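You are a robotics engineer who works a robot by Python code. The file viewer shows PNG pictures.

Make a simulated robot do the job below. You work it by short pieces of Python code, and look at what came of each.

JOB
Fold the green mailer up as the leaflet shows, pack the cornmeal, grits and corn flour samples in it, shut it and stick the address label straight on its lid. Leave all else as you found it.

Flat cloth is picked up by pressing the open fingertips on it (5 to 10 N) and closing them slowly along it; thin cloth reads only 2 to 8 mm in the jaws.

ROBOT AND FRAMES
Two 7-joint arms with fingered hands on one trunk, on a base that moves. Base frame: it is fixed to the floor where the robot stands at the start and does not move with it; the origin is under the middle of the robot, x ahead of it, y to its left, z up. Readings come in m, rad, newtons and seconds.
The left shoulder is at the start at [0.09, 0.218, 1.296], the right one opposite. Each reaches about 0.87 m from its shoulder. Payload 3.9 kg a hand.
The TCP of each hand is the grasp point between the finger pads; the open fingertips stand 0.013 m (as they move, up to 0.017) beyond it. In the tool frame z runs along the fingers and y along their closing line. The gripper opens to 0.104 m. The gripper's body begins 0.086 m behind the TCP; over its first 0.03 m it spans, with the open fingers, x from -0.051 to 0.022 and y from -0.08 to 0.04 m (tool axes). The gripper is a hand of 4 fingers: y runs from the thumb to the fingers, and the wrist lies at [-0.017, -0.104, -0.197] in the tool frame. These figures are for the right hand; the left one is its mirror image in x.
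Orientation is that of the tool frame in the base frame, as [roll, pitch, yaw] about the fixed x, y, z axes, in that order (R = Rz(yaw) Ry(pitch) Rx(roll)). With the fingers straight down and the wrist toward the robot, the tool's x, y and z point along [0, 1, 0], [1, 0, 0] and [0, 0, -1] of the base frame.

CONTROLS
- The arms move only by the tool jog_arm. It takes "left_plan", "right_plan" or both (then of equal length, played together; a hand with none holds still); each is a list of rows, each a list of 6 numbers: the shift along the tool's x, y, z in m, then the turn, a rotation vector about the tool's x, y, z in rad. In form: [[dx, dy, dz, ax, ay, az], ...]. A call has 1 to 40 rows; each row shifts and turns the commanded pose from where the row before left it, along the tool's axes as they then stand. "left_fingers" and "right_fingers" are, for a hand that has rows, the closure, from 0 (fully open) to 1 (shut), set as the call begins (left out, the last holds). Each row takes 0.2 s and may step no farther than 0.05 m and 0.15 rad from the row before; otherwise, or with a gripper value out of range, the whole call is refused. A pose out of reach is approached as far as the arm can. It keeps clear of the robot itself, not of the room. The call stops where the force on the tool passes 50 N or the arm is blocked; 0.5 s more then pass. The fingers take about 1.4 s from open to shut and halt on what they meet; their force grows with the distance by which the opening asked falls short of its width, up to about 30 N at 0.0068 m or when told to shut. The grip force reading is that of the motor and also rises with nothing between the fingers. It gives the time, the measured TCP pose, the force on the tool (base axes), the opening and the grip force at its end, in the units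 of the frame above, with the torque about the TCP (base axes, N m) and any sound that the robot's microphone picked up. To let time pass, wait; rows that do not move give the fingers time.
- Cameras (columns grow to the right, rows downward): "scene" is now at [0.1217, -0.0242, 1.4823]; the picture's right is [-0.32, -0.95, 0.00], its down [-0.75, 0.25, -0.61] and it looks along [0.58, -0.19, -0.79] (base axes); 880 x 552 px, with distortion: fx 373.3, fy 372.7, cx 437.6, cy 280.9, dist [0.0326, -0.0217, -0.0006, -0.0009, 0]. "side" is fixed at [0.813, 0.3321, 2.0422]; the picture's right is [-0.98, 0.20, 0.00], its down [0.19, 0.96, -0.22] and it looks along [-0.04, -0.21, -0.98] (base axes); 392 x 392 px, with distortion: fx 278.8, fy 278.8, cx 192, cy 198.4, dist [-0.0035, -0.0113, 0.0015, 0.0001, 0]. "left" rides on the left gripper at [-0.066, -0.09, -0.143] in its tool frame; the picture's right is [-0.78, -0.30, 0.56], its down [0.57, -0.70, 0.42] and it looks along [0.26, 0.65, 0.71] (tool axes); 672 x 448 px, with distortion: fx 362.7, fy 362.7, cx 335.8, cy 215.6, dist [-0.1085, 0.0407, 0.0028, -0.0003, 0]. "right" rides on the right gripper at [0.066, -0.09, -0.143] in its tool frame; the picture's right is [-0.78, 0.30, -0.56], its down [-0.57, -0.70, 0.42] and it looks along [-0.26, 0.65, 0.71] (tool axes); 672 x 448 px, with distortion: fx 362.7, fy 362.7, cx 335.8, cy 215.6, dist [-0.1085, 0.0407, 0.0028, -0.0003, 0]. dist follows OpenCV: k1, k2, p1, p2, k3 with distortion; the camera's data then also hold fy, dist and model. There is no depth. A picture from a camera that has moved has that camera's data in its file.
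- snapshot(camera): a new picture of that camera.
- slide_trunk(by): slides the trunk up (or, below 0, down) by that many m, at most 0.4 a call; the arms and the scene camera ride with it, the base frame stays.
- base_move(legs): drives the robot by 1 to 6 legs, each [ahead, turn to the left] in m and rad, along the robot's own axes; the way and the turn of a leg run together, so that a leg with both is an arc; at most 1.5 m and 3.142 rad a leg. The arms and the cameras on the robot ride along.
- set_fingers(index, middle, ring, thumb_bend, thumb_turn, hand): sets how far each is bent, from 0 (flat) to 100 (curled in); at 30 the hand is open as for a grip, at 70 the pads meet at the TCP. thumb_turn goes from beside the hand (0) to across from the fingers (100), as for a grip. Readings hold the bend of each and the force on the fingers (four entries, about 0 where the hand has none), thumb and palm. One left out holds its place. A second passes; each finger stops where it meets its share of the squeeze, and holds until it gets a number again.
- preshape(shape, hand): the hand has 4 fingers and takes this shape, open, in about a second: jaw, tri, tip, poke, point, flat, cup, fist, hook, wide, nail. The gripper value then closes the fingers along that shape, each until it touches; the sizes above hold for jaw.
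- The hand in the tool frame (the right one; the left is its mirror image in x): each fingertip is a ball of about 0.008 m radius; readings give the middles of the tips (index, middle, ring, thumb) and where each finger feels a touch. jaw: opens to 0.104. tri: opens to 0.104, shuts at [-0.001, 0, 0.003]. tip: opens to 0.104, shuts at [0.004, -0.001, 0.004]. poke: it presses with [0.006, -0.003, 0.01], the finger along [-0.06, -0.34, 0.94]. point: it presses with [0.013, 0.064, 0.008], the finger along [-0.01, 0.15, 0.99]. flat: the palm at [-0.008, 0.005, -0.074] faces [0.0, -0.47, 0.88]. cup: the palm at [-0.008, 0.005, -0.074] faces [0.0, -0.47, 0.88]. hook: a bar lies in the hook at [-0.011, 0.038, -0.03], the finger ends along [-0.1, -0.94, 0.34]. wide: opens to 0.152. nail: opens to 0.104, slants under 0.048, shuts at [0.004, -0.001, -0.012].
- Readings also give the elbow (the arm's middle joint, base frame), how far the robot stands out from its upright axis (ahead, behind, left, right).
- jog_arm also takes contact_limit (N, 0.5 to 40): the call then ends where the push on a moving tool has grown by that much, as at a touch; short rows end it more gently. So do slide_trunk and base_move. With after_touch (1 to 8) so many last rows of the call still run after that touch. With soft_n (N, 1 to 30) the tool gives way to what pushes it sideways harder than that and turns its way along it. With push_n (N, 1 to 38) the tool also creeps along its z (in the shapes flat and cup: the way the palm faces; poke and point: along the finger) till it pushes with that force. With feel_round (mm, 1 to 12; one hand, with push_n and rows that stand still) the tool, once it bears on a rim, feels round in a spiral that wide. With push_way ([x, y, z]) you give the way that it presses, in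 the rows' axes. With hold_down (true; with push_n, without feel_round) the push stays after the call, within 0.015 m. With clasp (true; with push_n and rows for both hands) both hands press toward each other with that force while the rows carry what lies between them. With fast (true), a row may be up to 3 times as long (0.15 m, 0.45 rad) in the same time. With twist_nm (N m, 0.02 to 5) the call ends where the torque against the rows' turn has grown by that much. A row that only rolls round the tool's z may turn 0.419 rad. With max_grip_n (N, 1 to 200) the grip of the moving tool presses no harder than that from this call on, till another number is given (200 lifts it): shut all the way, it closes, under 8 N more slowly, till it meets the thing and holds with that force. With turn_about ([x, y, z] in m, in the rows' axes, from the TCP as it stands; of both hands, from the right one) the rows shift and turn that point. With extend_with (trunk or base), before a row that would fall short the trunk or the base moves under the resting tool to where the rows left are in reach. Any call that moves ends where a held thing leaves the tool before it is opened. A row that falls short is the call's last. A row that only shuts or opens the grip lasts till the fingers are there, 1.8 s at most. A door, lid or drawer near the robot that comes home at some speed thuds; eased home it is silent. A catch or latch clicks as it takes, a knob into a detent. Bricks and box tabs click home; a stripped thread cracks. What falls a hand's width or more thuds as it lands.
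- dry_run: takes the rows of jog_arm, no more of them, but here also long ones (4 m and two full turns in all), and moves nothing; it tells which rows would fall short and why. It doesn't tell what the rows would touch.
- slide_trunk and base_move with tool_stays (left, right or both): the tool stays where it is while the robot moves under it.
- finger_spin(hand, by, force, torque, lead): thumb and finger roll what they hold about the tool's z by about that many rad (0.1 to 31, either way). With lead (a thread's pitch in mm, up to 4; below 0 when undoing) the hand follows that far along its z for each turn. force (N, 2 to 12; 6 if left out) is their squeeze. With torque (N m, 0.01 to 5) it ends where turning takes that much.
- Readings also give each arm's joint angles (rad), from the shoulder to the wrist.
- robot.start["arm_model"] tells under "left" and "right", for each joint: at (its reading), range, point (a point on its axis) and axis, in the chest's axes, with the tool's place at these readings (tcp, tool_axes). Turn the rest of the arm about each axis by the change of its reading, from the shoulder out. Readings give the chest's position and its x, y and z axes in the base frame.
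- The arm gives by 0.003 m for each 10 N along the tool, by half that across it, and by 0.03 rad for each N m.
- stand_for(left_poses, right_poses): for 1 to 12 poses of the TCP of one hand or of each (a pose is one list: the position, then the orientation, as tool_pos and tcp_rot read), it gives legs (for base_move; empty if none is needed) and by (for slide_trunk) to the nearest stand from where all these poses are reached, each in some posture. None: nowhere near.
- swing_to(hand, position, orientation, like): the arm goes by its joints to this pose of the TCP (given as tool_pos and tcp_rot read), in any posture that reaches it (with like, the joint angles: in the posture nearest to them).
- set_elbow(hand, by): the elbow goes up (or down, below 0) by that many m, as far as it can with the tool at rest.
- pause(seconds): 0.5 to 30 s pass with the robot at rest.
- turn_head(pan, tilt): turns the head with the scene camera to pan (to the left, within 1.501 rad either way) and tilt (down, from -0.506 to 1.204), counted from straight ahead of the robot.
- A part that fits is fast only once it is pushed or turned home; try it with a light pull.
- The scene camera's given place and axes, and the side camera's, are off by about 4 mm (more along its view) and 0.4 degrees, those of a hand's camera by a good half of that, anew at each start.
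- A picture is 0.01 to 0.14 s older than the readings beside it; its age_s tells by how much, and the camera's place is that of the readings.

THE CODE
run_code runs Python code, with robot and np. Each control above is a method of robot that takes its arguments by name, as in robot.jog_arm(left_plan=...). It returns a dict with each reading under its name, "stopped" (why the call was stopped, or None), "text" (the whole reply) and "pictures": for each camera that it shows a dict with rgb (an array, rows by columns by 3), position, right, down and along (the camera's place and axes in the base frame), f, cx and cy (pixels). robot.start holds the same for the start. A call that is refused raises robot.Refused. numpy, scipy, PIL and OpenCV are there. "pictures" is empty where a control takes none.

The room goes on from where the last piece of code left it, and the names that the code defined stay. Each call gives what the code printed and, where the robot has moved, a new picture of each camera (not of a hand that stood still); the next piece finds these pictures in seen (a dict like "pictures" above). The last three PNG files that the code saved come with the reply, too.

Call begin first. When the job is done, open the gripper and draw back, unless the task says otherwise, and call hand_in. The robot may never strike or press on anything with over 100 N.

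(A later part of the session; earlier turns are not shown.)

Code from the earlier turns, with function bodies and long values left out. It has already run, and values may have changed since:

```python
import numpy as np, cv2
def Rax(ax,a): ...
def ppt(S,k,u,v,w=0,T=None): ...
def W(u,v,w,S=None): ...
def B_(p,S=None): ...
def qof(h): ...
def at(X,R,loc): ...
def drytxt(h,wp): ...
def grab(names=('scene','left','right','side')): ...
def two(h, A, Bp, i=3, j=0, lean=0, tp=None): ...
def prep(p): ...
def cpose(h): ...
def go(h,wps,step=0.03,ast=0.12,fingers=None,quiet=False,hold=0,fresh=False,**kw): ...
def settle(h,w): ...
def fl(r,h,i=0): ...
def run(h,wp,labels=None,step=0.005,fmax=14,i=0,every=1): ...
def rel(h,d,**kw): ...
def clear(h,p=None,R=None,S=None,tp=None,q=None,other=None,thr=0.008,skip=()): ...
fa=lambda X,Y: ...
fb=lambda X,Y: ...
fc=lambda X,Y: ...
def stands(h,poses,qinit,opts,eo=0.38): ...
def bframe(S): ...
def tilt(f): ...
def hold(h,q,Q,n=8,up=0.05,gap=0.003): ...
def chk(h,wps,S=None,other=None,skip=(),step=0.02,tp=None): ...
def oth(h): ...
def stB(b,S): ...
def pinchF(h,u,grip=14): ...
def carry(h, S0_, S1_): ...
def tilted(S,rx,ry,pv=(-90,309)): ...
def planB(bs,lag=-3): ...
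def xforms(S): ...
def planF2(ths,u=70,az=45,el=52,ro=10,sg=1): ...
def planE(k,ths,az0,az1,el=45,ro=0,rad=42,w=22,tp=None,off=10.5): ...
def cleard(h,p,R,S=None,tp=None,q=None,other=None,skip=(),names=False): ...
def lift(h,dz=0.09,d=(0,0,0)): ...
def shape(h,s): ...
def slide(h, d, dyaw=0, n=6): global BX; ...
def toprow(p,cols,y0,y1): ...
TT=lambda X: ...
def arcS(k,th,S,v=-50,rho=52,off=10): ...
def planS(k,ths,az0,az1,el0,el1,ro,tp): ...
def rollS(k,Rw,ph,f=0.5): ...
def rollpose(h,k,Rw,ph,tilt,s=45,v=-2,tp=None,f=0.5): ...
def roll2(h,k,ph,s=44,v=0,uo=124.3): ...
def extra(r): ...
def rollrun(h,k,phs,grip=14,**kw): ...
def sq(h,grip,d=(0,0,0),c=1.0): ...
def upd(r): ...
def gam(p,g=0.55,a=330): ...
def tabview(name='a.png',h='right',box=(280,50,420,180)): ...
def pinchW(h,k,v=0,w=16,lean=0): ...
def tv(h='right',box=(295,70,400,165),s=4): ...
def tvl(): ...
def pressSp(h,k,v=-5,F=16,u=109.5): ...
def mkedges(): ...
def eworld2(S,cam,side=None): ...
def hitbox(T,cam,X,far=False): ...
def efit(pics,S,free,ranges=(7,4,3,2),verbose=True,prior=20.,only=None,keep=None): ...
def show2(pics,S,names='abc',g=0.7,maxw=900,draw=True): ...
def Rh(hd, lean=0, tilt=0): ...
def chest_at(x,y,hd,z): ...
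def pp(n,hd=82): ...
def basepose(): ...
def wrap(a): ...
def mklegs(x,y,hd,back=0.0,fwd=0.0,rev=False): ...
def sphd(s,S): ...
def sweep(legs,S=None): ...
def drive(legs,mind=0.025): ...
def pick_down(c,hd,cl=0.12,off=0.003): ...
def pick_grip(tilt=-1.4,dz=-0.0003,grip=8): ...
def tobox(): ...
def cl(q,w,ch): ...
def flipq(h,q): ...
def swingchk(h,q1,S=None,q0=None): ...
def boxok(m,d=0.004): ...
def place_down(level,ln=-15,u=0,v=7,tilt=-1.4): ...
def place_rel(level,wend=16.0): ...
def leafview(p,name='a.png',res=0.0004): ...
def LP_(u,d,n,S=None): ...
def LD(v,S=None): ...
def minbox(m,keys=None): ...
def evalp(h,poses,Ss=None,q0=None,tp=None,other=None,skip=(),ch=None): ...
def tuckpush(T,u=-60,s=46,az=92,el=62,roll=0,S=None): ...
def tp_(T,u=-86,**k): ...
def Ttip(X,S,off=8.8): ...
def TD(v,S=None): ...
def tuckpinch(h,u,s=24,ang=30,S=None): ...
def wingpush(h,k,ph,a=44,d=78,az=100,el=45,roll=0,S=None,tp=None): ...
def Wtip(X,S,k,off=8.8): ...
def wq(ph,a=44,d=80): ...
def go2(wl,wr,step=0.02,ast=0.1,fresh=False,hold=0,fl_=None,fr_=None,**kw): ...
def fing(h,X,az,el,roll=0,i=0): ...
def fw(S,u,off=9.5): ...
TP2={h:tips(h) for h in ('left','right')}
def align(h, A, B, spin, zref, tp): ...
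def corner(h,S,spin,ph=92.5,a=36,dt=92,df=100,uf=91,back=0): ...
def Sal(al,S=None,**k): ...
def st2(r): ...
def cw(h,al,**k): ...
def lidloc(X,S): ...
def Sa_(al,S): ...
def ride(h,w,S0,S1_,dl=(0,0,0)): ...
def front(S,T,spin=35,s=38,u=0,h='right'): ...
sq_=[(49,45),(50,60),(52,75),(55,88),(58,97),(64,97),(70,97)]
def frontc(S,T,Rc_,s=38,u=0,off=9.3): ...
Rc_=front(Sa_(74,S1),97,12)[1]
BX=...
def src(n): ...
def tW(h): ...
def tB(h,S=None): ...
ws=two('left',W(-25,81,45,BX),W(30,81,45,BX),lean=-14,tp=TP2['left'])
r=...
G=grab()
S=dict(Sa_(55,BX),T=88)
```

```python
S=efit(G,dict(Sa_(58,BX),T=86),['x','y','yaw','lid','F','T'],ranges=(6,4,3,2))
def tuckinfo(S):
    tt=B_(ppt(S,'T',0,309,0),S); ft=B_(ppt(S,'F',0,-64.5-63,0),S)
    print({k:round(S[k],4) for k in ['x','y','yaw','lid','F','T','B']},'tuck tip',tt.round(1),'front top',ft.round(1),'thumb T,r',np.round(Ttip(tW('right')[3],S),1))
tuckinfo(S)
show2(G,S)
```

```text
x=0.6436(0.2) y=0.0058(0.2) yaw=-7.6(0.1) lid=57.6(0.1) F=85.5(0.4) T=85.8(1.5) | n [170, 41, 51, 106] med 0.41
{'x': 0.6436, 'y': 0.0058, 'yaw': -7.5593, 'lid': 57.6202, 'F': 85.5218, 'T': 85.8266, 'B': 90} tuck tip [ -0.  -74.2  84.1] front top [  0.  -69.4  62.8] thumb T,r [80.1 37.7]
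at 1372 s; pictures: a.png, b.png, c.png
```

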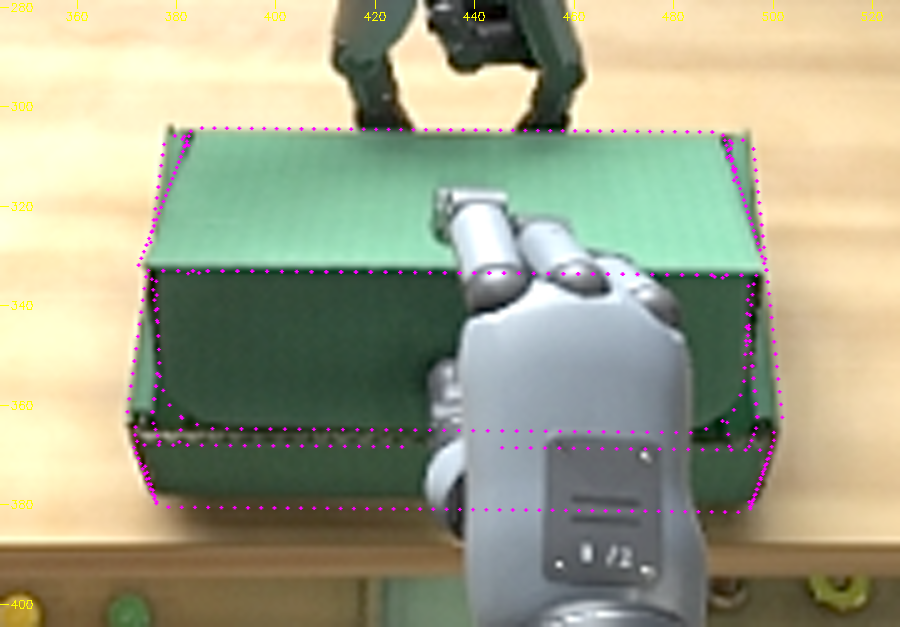

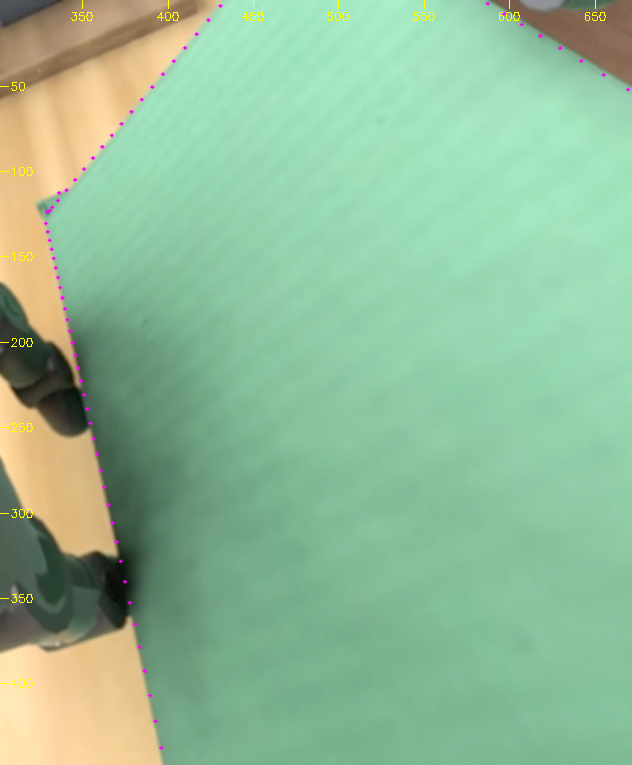

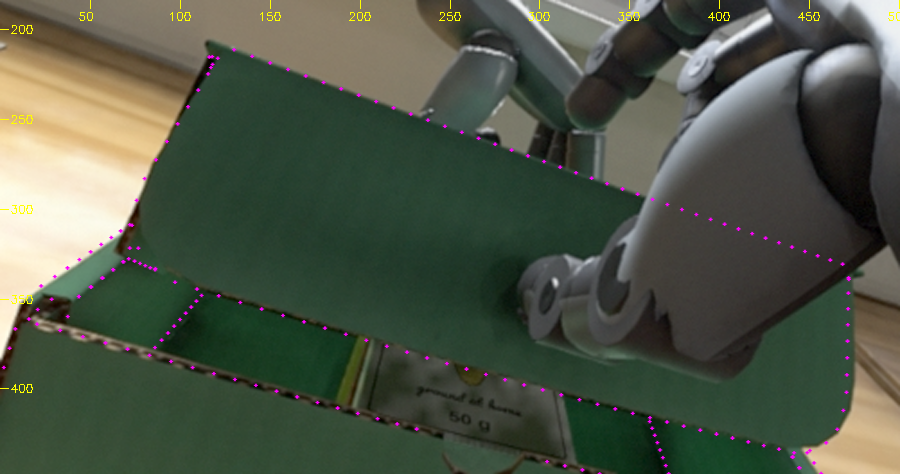

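```python
BX.update(x=S['x'],y=S['y'],yaw=S['yaw'],lid=S['lid'],T=83,F=86)
def thumb_to(X,step=0.002,h='right',i=3,**kw):
    p,R=cpose(h); d=np.array(X)-tW(h)[i]
    r=go(h,[(p+d,R)],step=step,hold=2,quiet=True,**kw); print(st2(r),r['stopped'],tB(h)[i]); return r
def tpt(al,T,s=37.5,off=8.8,u=0): return ppt(dict(Sa_(al,BX),T=T),'T',u,252+s,-off)
for al,T in [(58,90),(59,97)]:
    print('target',B_(tpt(al,T),BX).round(1)); thumb_to(tpt(al,T))
G=grab()
S=efit(G,dict(Sa_(60,BX),T=95),['x','y','yaw','lid','F','T'],ranges=(6,4,3,2)); tuckinfo(S)
show2(G,S)
```

```text
target [ -0.  -68.  102.1]
l i0.4 t1.3 F[-0.1  1.5 -0.3] | r i0.0 t3.3 F[-0.6 -2.9  2.2] None [  0.  -66.8 101.6]
target [  0.  -65.1  96.7]
l i0.5 t1.4 F[-0.1  2.   0.2] | r i0.0 t3.8 F[-0.4 -3.4  2.2] None [ -0.5 -64.8  95.1]
x=0.6438(0.2) y=0.0054(0.2) yaw=-7.3(0.1) lid=61.3(0.1) F=84.5(0.4) T=98.1(1.6) | n [173, 44, 43, 122] med 0.36
{'x': 0.6438, 'y': 0.0054, 'yaw': -7.3103, 'lid': 61.3281, 'F': 84.5092, 'T': 98.1008, 'B': 90} tuck tip [ -0.  -64.3  69.6] front top [ -0.  -70.5  62.7] thumb T,r [96.6 34.9]
at 1375 s; pictures: scene, right, side, a.png, b.png, c.png
```

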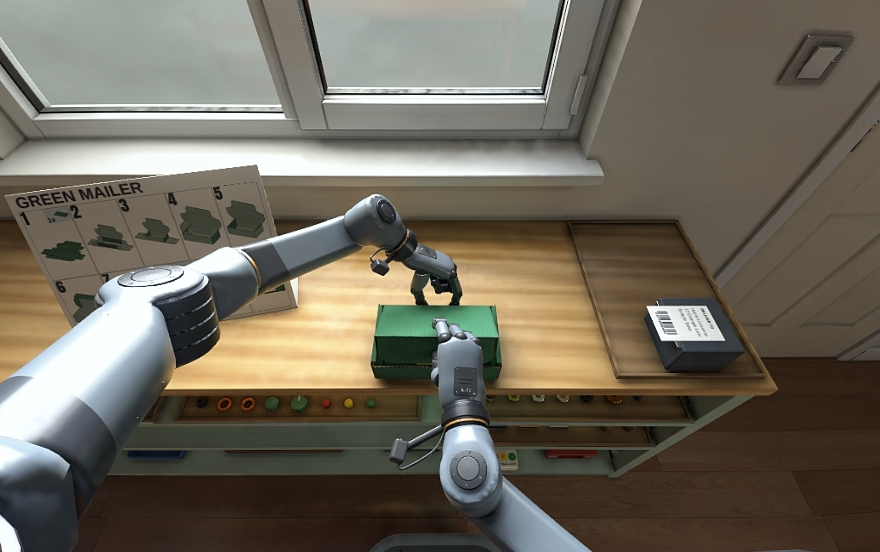

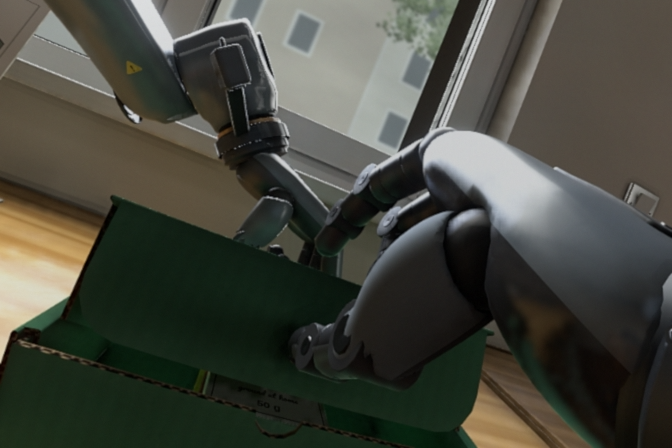

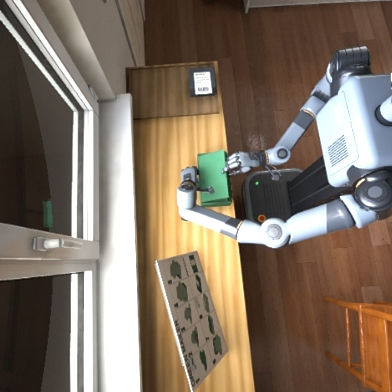

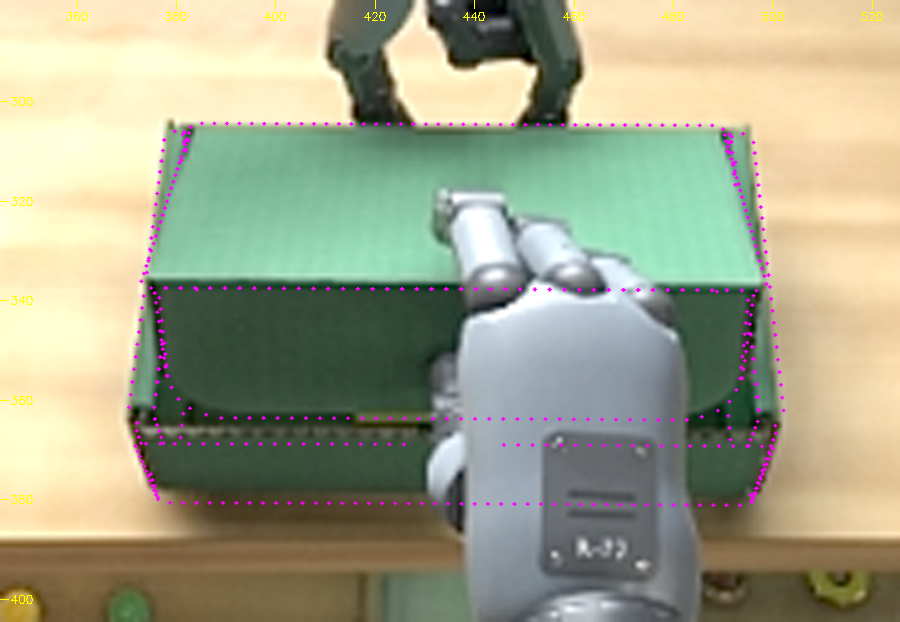

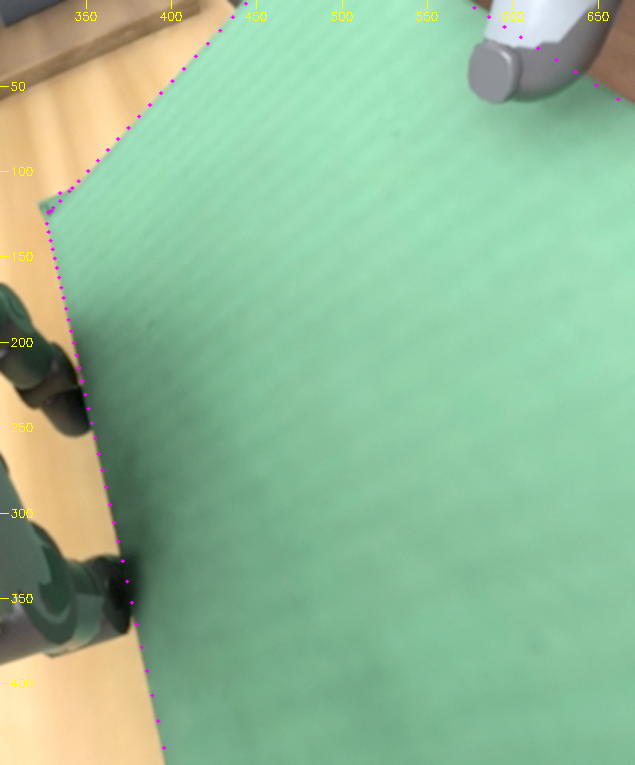

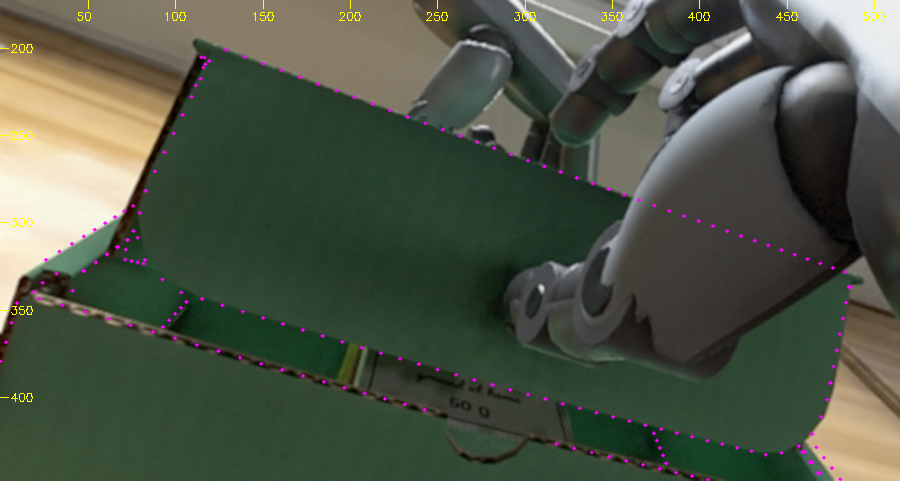

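```python
BX.update(x=S['x'],y=S['y'],yaw=S['yaw'],lid=S['lid'],T=97,F=86)
for al,T in [(62,101),(65,101),(67,100.5)]:
    print('target',B_(tpt(al,T,s=34.5),BX).round(1),B_(ppt(dict(Sa_(al,BX),T=T),'T',0,309,0),BX).round(1)); thumb_to(tpt(al,T,s=34.5))
G=grab()
S=efit(G,dict(Sa_(67,BX),T=99),['x','y','yaw','lid','F'],ranges=(6,4,3,2)); tuckinfo(S)
show2(G,S)
```

```text
target [ -0.  -63.5  91.3] [  0.  -61.7  67.2]
l i0.2 t1.5 F[-0.1  1.4  0.4] | r i0.0 t3.7 F[-0.6 -2.9  2.3] None [  0.5 -61.8  93. ]
target [ -0.  -64.8  84.6] [  0.  -61.7  60.6]
l i0.3 t0.9 F[-0.   1.5  0.2] | r i0.1 t2.5 F[-0.2 -1.7  1.6] None [  1.8 -66.2  84.5]
target [ -0.  -65.7  80.2] [ -0.  -62.   56.3]
l i0.4 t1.1 F[-0.2  1.   0.5] | r i0.0 t2.9 F[ 1.  -2.6  1.8] None [  1.1 -65.2  82.1]
x=0.6440(0.2) y=0.0056(0.2) yaw=-7.4(0.1) lid=63.6(0.1) F=84.0(0.4) | n [169, 44, 47, 104] med 0.39
{'x': 0.644, 'y': 0.0056, 'yaw': -7.4116, 'lid': 63.5722, 'F': 84.0172, 'T': 99, 'B': 90} tuck tip [  0.  -63.6  64.3] front top [  0.  -71.1  62.7] thumb T,r [101.6  41.1]
at 1379 s; pictures: scene, right, side, a.png, b.png, c.png
```

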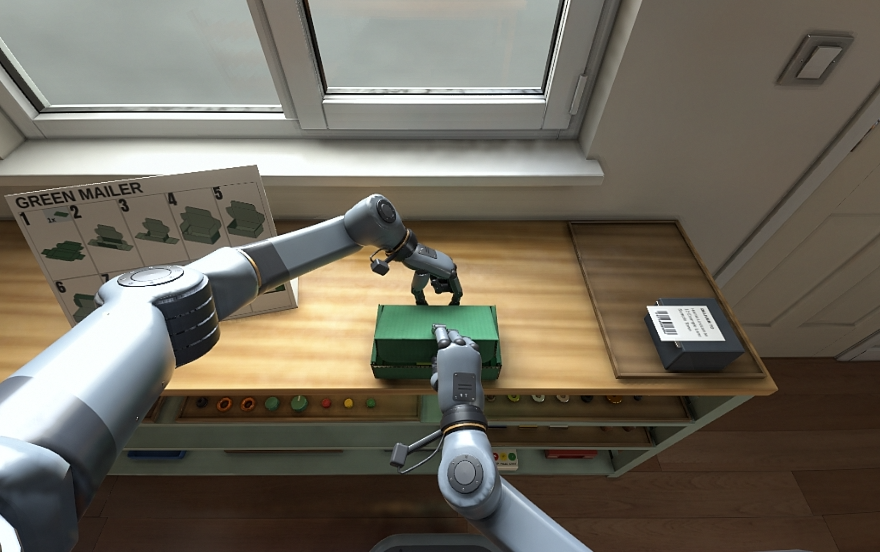

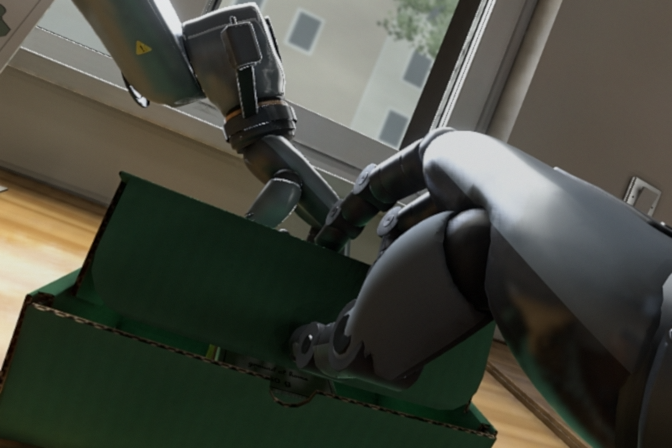

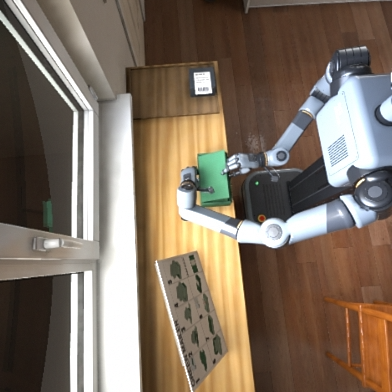

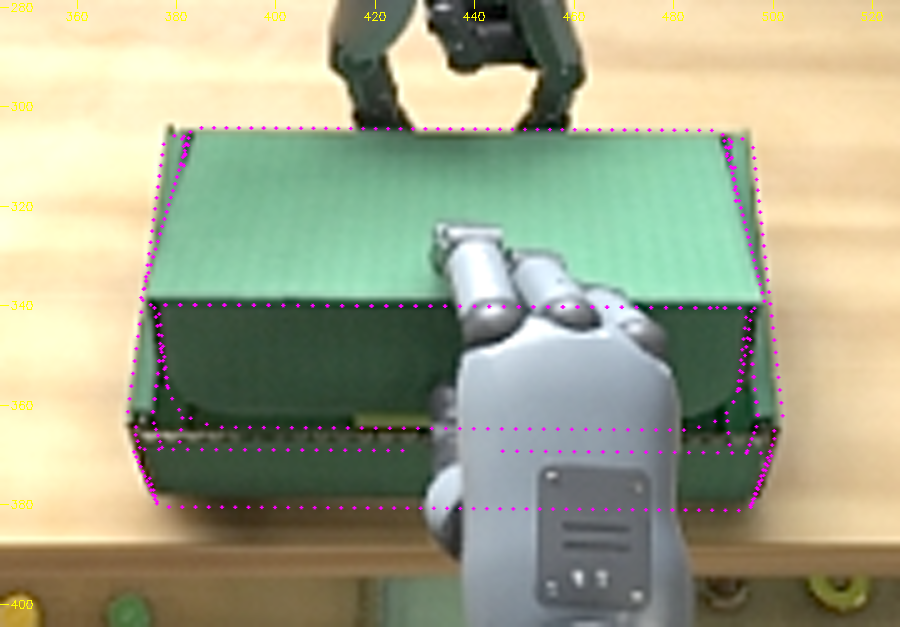

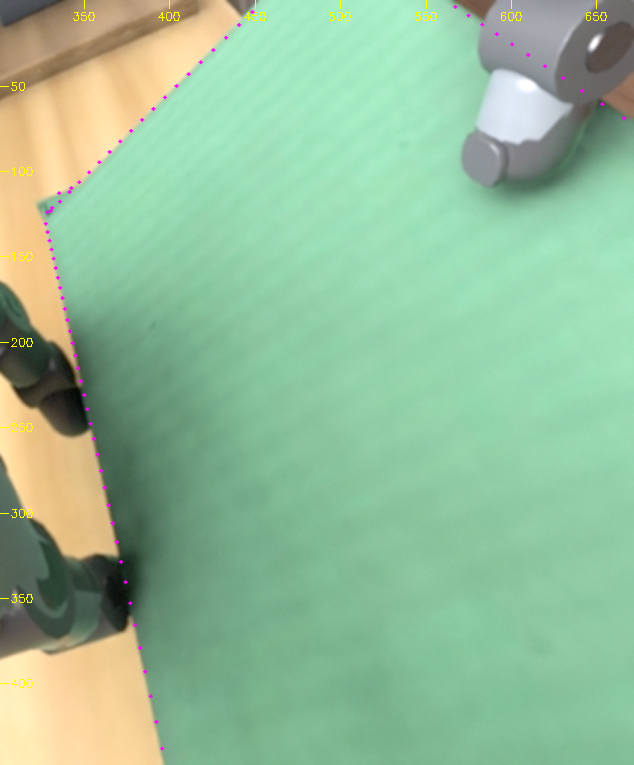

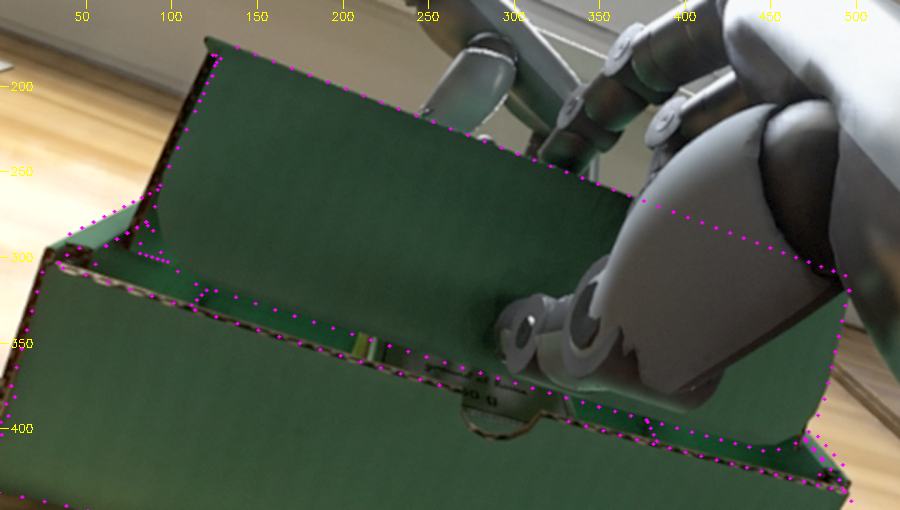

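```python
BX.update(x=S['x'],y=S['y'],yaw=S['yaw'],lid=S['lid'],T=102,F=86)
print(tB('right'))
for k in range(3):
    r=rel('right',[0,-1.3,-4],step=0.002,hold=2); print(st2(r),r['stopped'],tB('right')[[0,3]].tolist())
G=grab()
S=efit(G,dict(Sa_(68,BX),T=100),['x','y','yaw','lid','F'],ranges=(6,4,3,2)); tuckinfo(S)
show2(G,S)
```

```text
[[ -0.9 -30.6 121.9]
 [ 24.6 -86.  126.9]
 [ 44.  -93.2 125.4]
 [  1.3 -65.3  82.1]]
l i0.3 t1.4 F[-0.1  1.6  0.1] | r i0.6 t2.7 F[ 1.  -1.9  2.4] None [[-1.9, -31.0, 115.2], [-1.5, -67.6, 75.3]]
l i0.2 t1.8 F[ 0.   1.6 -0. ] | r i2.2 t1.8 F[-0.1 -1.3  1.7] None [[-1.4, -31.2, 113.8], [-1.1, -69.1, 72.8]]
l i0.4 t1.0 F[0.3 1.3 0. ] | r i2.5 t1.9 F[-0.8 -1.5  2.2] None [[-1.7, -34.6, 108.8], [-0.3, -69.8, 68.0]]
x=0.6441(0.1) y=0.0060(0.2) yaw=-7.5(0.1) lid=69.0(0.1) F=84.9(0.5) | n [156, 46, 55, 104] med 0.36
{'x': 0.6441, 'y': 0.006, 'yaw': -7.5173, 'lid': 69.0351, 'F': 84.879, 'T': 100, 'B': 90} tuck tip [  0.  -62.1  51.9] front top [  0.  -70.1  62.7] thumb T,r [97.6 43.9]
at 1383 s; pictures: scene, right, side, a.png, b.png, c.png
```

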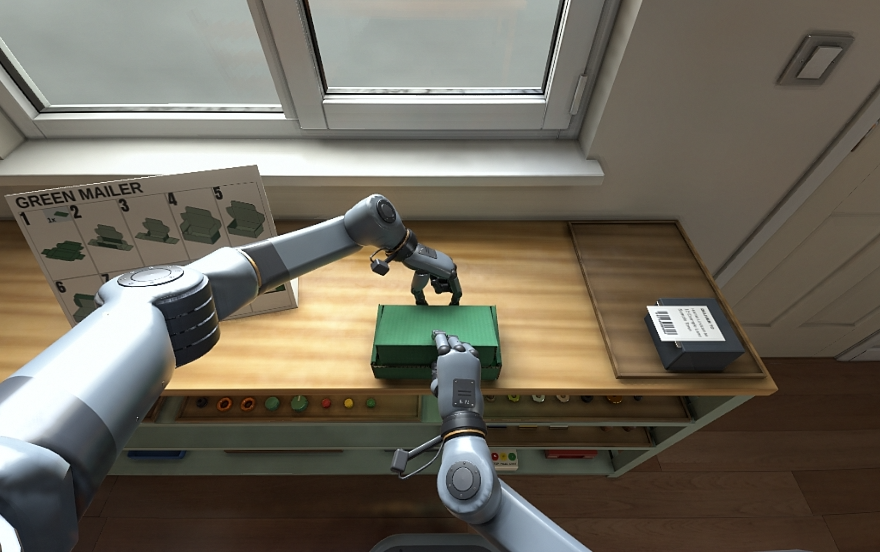

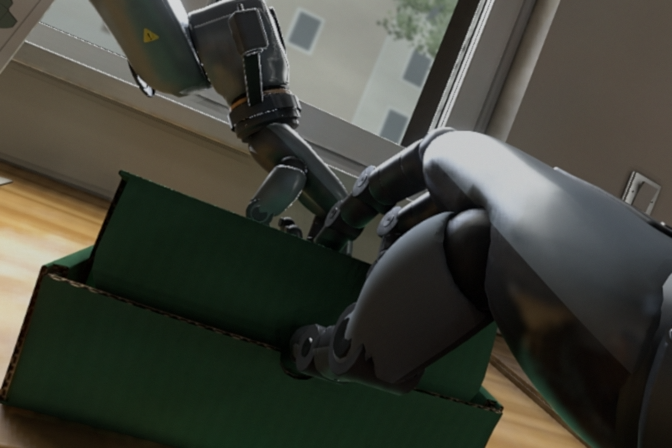

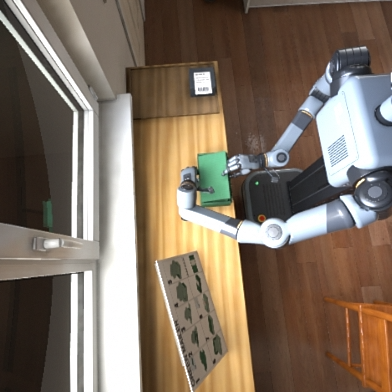

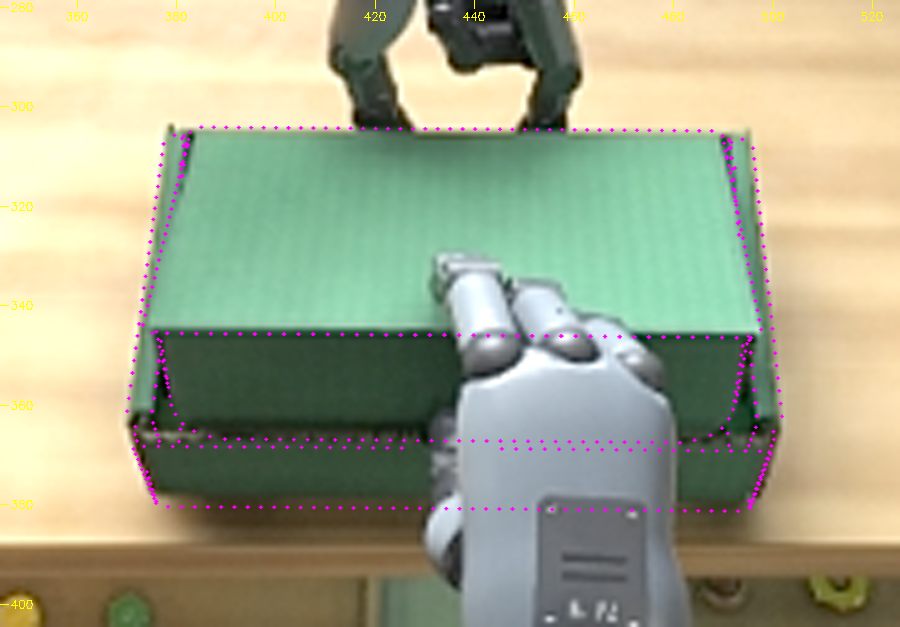

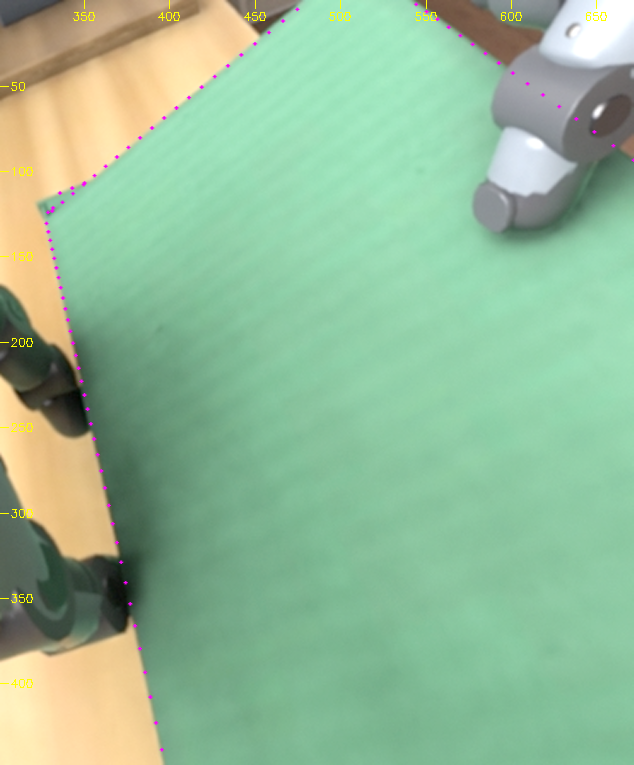

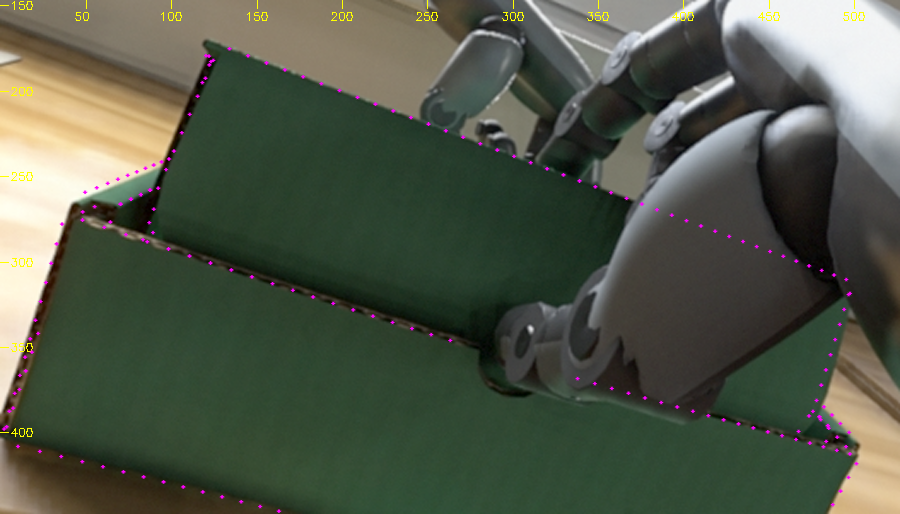

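```python
BX.update(x=S['x'],y=S['y'],yaw=S['yaw'],lid=S['lid'],T=99,F=85)
Rb=bframe(BX)[1]
p,R=cpose('right'); ti=TP2['right'][0]; Xi=p+R@ti
def rotab(w,X,ax,deg):
    M=Rax(ax,deg); return X+M@(w[0]-X),M@w[1]
for sg in (1,-1):
    w=rotab((p,R),Xi,Rb[:,0],sg*26); print(sg,B_(w[0]+w[1]@TP2['right'][3],BX).round(1))
wr1=rotab((p,R),Xi,Rb[:,0],-26)
Li=lidloc(Xi,BX); print(Li)
def onlid(al,R,u=0,d=None,n=None):
    return at(LP_(u,d,n,Sa_(al,BX)),R,ti)
print(B_(LP_(0,105,-9,BX),BX), B_(Xi,BX))
```

```text
1 [ -1.4 -46.   57.7]
-1 [ -1.4 -80.7  90. ]
[ -1.3978 104.8959  -8.9317]
[  0.     -30.3288 109.4727] [ -1.3978 -30.2561 109.3717]
at 1383 s; pictures: none, as the robot has not moved
```

```python
Rp=wr1[1]
als=[69,72,76,80,85,90,92]
Ps=[onlid(a,Rp,-1,105,-9) for a in als]
Ss=[dict(Sa_(a,BX),T=92) for a in als]
m=evalp('right',[rotab((p,R),Xi,Rb[:,0],-13)]+Ps,[Ss[0]]+Ss,qof('right'),TP2['right'],oth('right'))
for w in Ps: print(B_(w[0]+w[1]@ti,BX).round(0),B_(w[0]+w[1]@TP2['right'][3],BX).round(0))
print(drytxt('right',Ps) if False else '')
```

```text
F/thT@0:7 lid/idxT@0:-1 T/thT@0:3 | err 0.000 margin 0.48 [-0.38  0.24 -0.85  1.91 -1.34 -0.71  1.64] [-0.42  0.15 -0.84  1.93 -1.02 -0.77  1.31]
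[ -1. -30. 110.] [ -1. -81.  90.]
[ -1. -33. 105.] [ -1. -83.  85.]
[ -1. -35.  98.] [ -1. -86.  78.]
[ -1. -37.  91.] [ -1. -88.  71.]
[ -1. -39.  82.] [ -1. -90.  62.]
[ -1. -40.  72.] [ -1. -91.  53.]
[ -1. -41.  69.] [ -1. -91.  49.]
at 1383 s; pictures: none, as the robot has not moved
```

```python
p,R=cpose('right')
wps=[]
for k in range(1,7):
    w=rotab((p,R),Xi,Rb[:,0],-26*k/6); wps.append((w[0]+Rb@np.array([0,-0.0003*k,-0.0006*k]),w[1]))
r=go('right',wps,step=0.003,ast=0.04,hold=2,quiet=True); print(st2(r),r['stopped'],tB('right')[[0,3]].tolist())
for w in Ps[2:4]:
    r=go('right',[w],step=0.002,hold=2,quiet=True,contact_limit=8); print(st2(r),r['stopped'],tB('right')[[0,3]].tolist())
G=grab()
S=efit(G,dict(Sa_(79,BX),T=95),['x','y','yaw','lid','F'],ranges=(6,4,3,2)); tuckinfo(S)
show2(G,S)
```

```text
l i0.1 t0.0 F[-0.2  0.1  0.6] | r i2.5 t0.0 F[0.1 1.4 2. ] None [[-2.1, -34.8, 105.7], [-1.0, -85.0, 84.8]]
l i0.1 t0.0 F[ 0.2  0.1 -0.6] | r i3.0 t0.1 F[-0.5  1.   2.9] None [[-0.9, -37.2, 99.9], [-0.4, -87.7, 77.3]]
l i0.1 t0.0 F[ 0.3 -0.  -0.1] | r i2.8 t0.1 F[0.1 0.6 2.4] None [[-2.1, -39.1, 93.5], [-1.6, -89.6, 70.9]]
x=0.6423(0.1) y=0.0061(0.1) yaw=-7.4(0.1) lid=79.2(0.2) F=85.4(0.4) | n [145, 52, 103, 93] med 0.42
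{'x': 0.6423, 'y': 0.0061, 'yaw': -7.3512, 'lid': 79.1998, 'F': 85.3571, 'T': 95, 'B': 90} tuck tip [  0.  -63.1  30. ] front top [  0.  -69.6  62.8] thumb T,r [53.  34.4]
at 1389 s; pictures: scene, right, side, a.png, b.png, c.png
```

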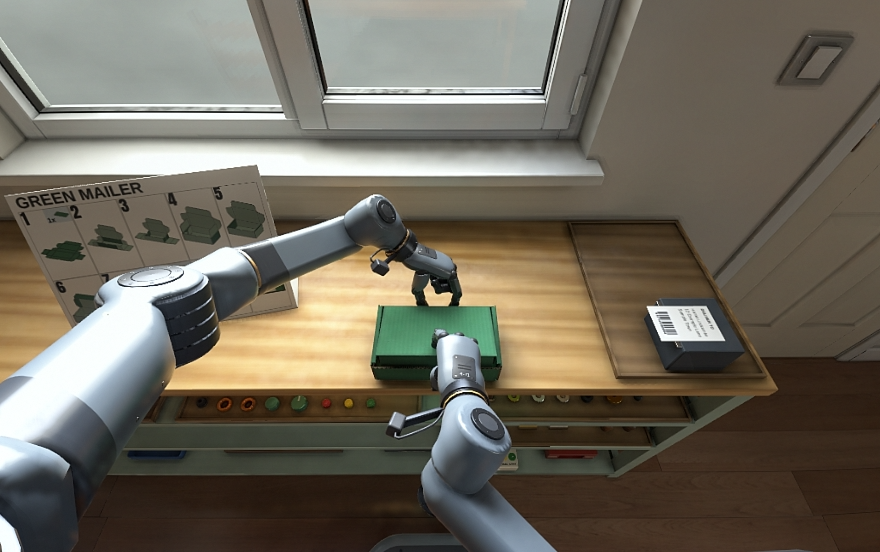

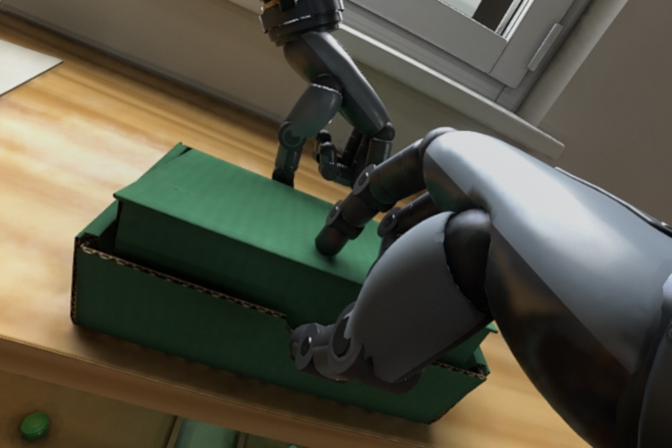

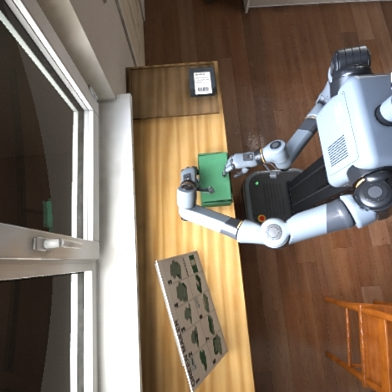

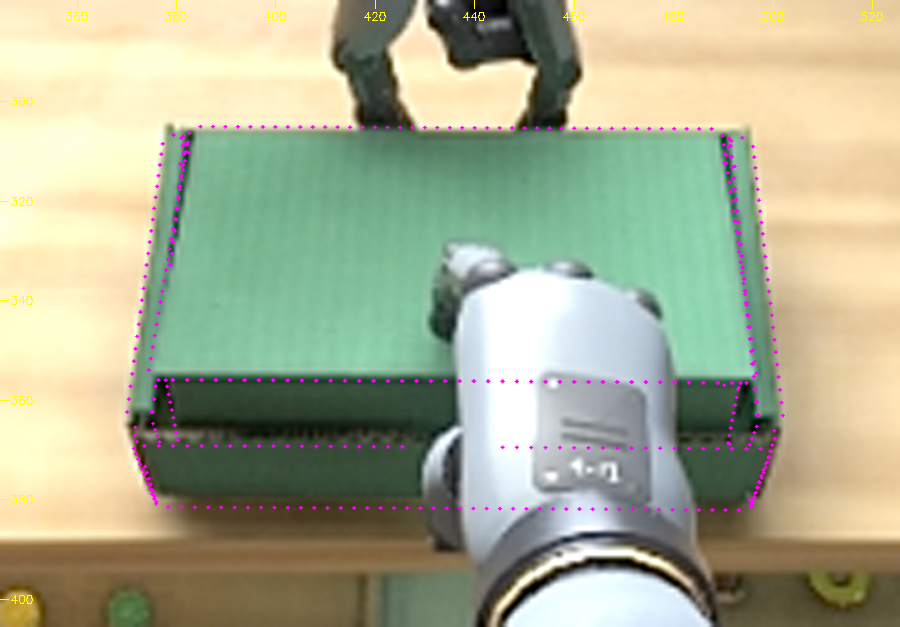

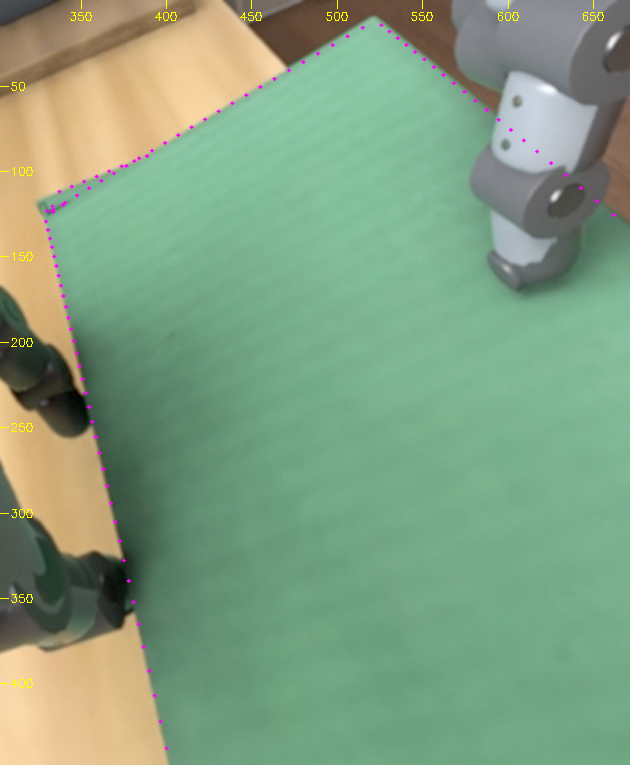

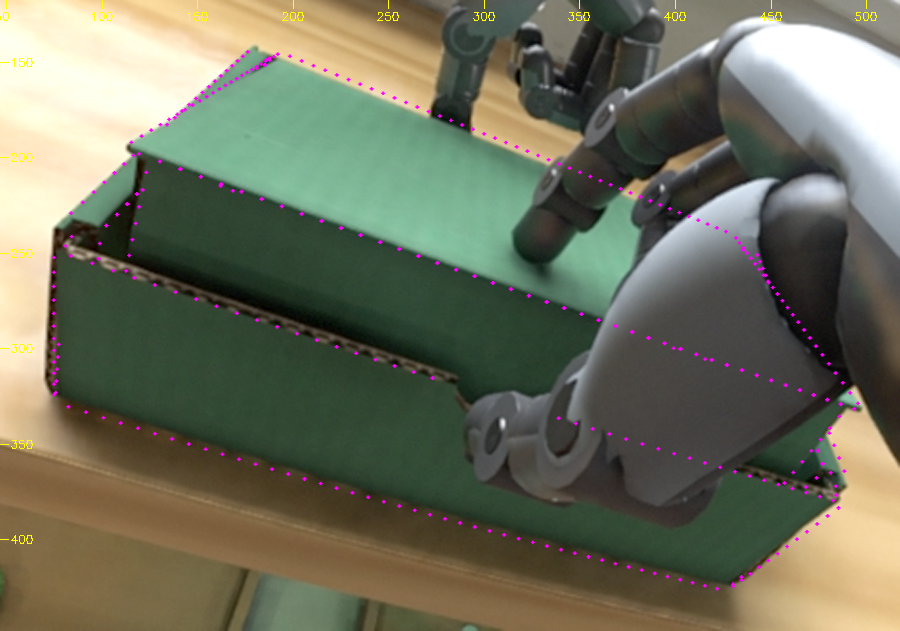

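```python
for dz in (5,5,4,3,3,2):
    r=rel('right',[0,0,-dz],step=0.0015,hold=2,contact_limit=6); print(st2(r),r['stopped'],tB('right')[[0,3]].tolist())
    if r['stopped'] or r['right_finger forces'][0]>9: break
G=grab()
S=efit(G,dict(Sa_(89,BX),T=90),['x','y','yaw','lid','F'],ranges=(6,4,3,2)); tuckinfo(S)
show2(G,S)
```

```text
l i0.1 t0.0 F[0.1 0.1 0.1] | r i2.5 t0.1 F[-0.2  0.1  3. ] None [[-2.7, -41.2, 85.3], [-1.2, -90.7, 63.9]]
l i0.0 t0.1 F[-0.2 -0.3  0. ] | r i2.0 t0.0 F[-0.3 -0.5  1.7] None [[-1.8, -40.6, 80.0], [-1.0, -91.2, 60.0]]
l i0.0 t0.0 F[0.3 0.2 0.1] | r i0.8 t0.0 F[-0.4 -0.2  1.6] None [[0.4, -39.8, 76.3], [0.2, -90.4, 54.6]]
l i0.1 t0.0 F[-0.2  0.  -0. ] | r i2.3 t0.0 F[-0.  -1.2  2.5] None [[-1.2, -41.0, 73.1], [-0.0, -91.7, 52.9]]
l i0.0 t0.0 F[-0.1  0.1 -0. ] | r i2.2 t0.1 F[ 0.1 -0.2  2.1] None [[-1.6, -40.5, 71.2], [-1.2, -91.2, 50.3]]
l i0.0 t0.0 F[-0.3  0.4  0. ] | r i1.6 t0.0 F[0.3 0.2 1.8] None [[-2.4, -38.8, 70.4], [-1.2, -90.4, 47.8]]
x=0.6421(0.2) y=0.0058(0.2) yaw=-7.2(0.1) lid=87.6(0.3) F=86.9(0.2) | n [165, 68, 96, 86] med 0.46
{'x': 0.6421, 'y': 0.0058, 'yaw': -7.209, 'lid': 87.5532, 'F': 86.8631, 'T': 90, 'B': 90} tuck tip [  0.  -61.8  11.8] front top [  0.  -67.9  62.9] thumb T,r [52.4 35.9]
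at 1397 s; pictures: scene, right, side, a.png, b.png, c.png
```

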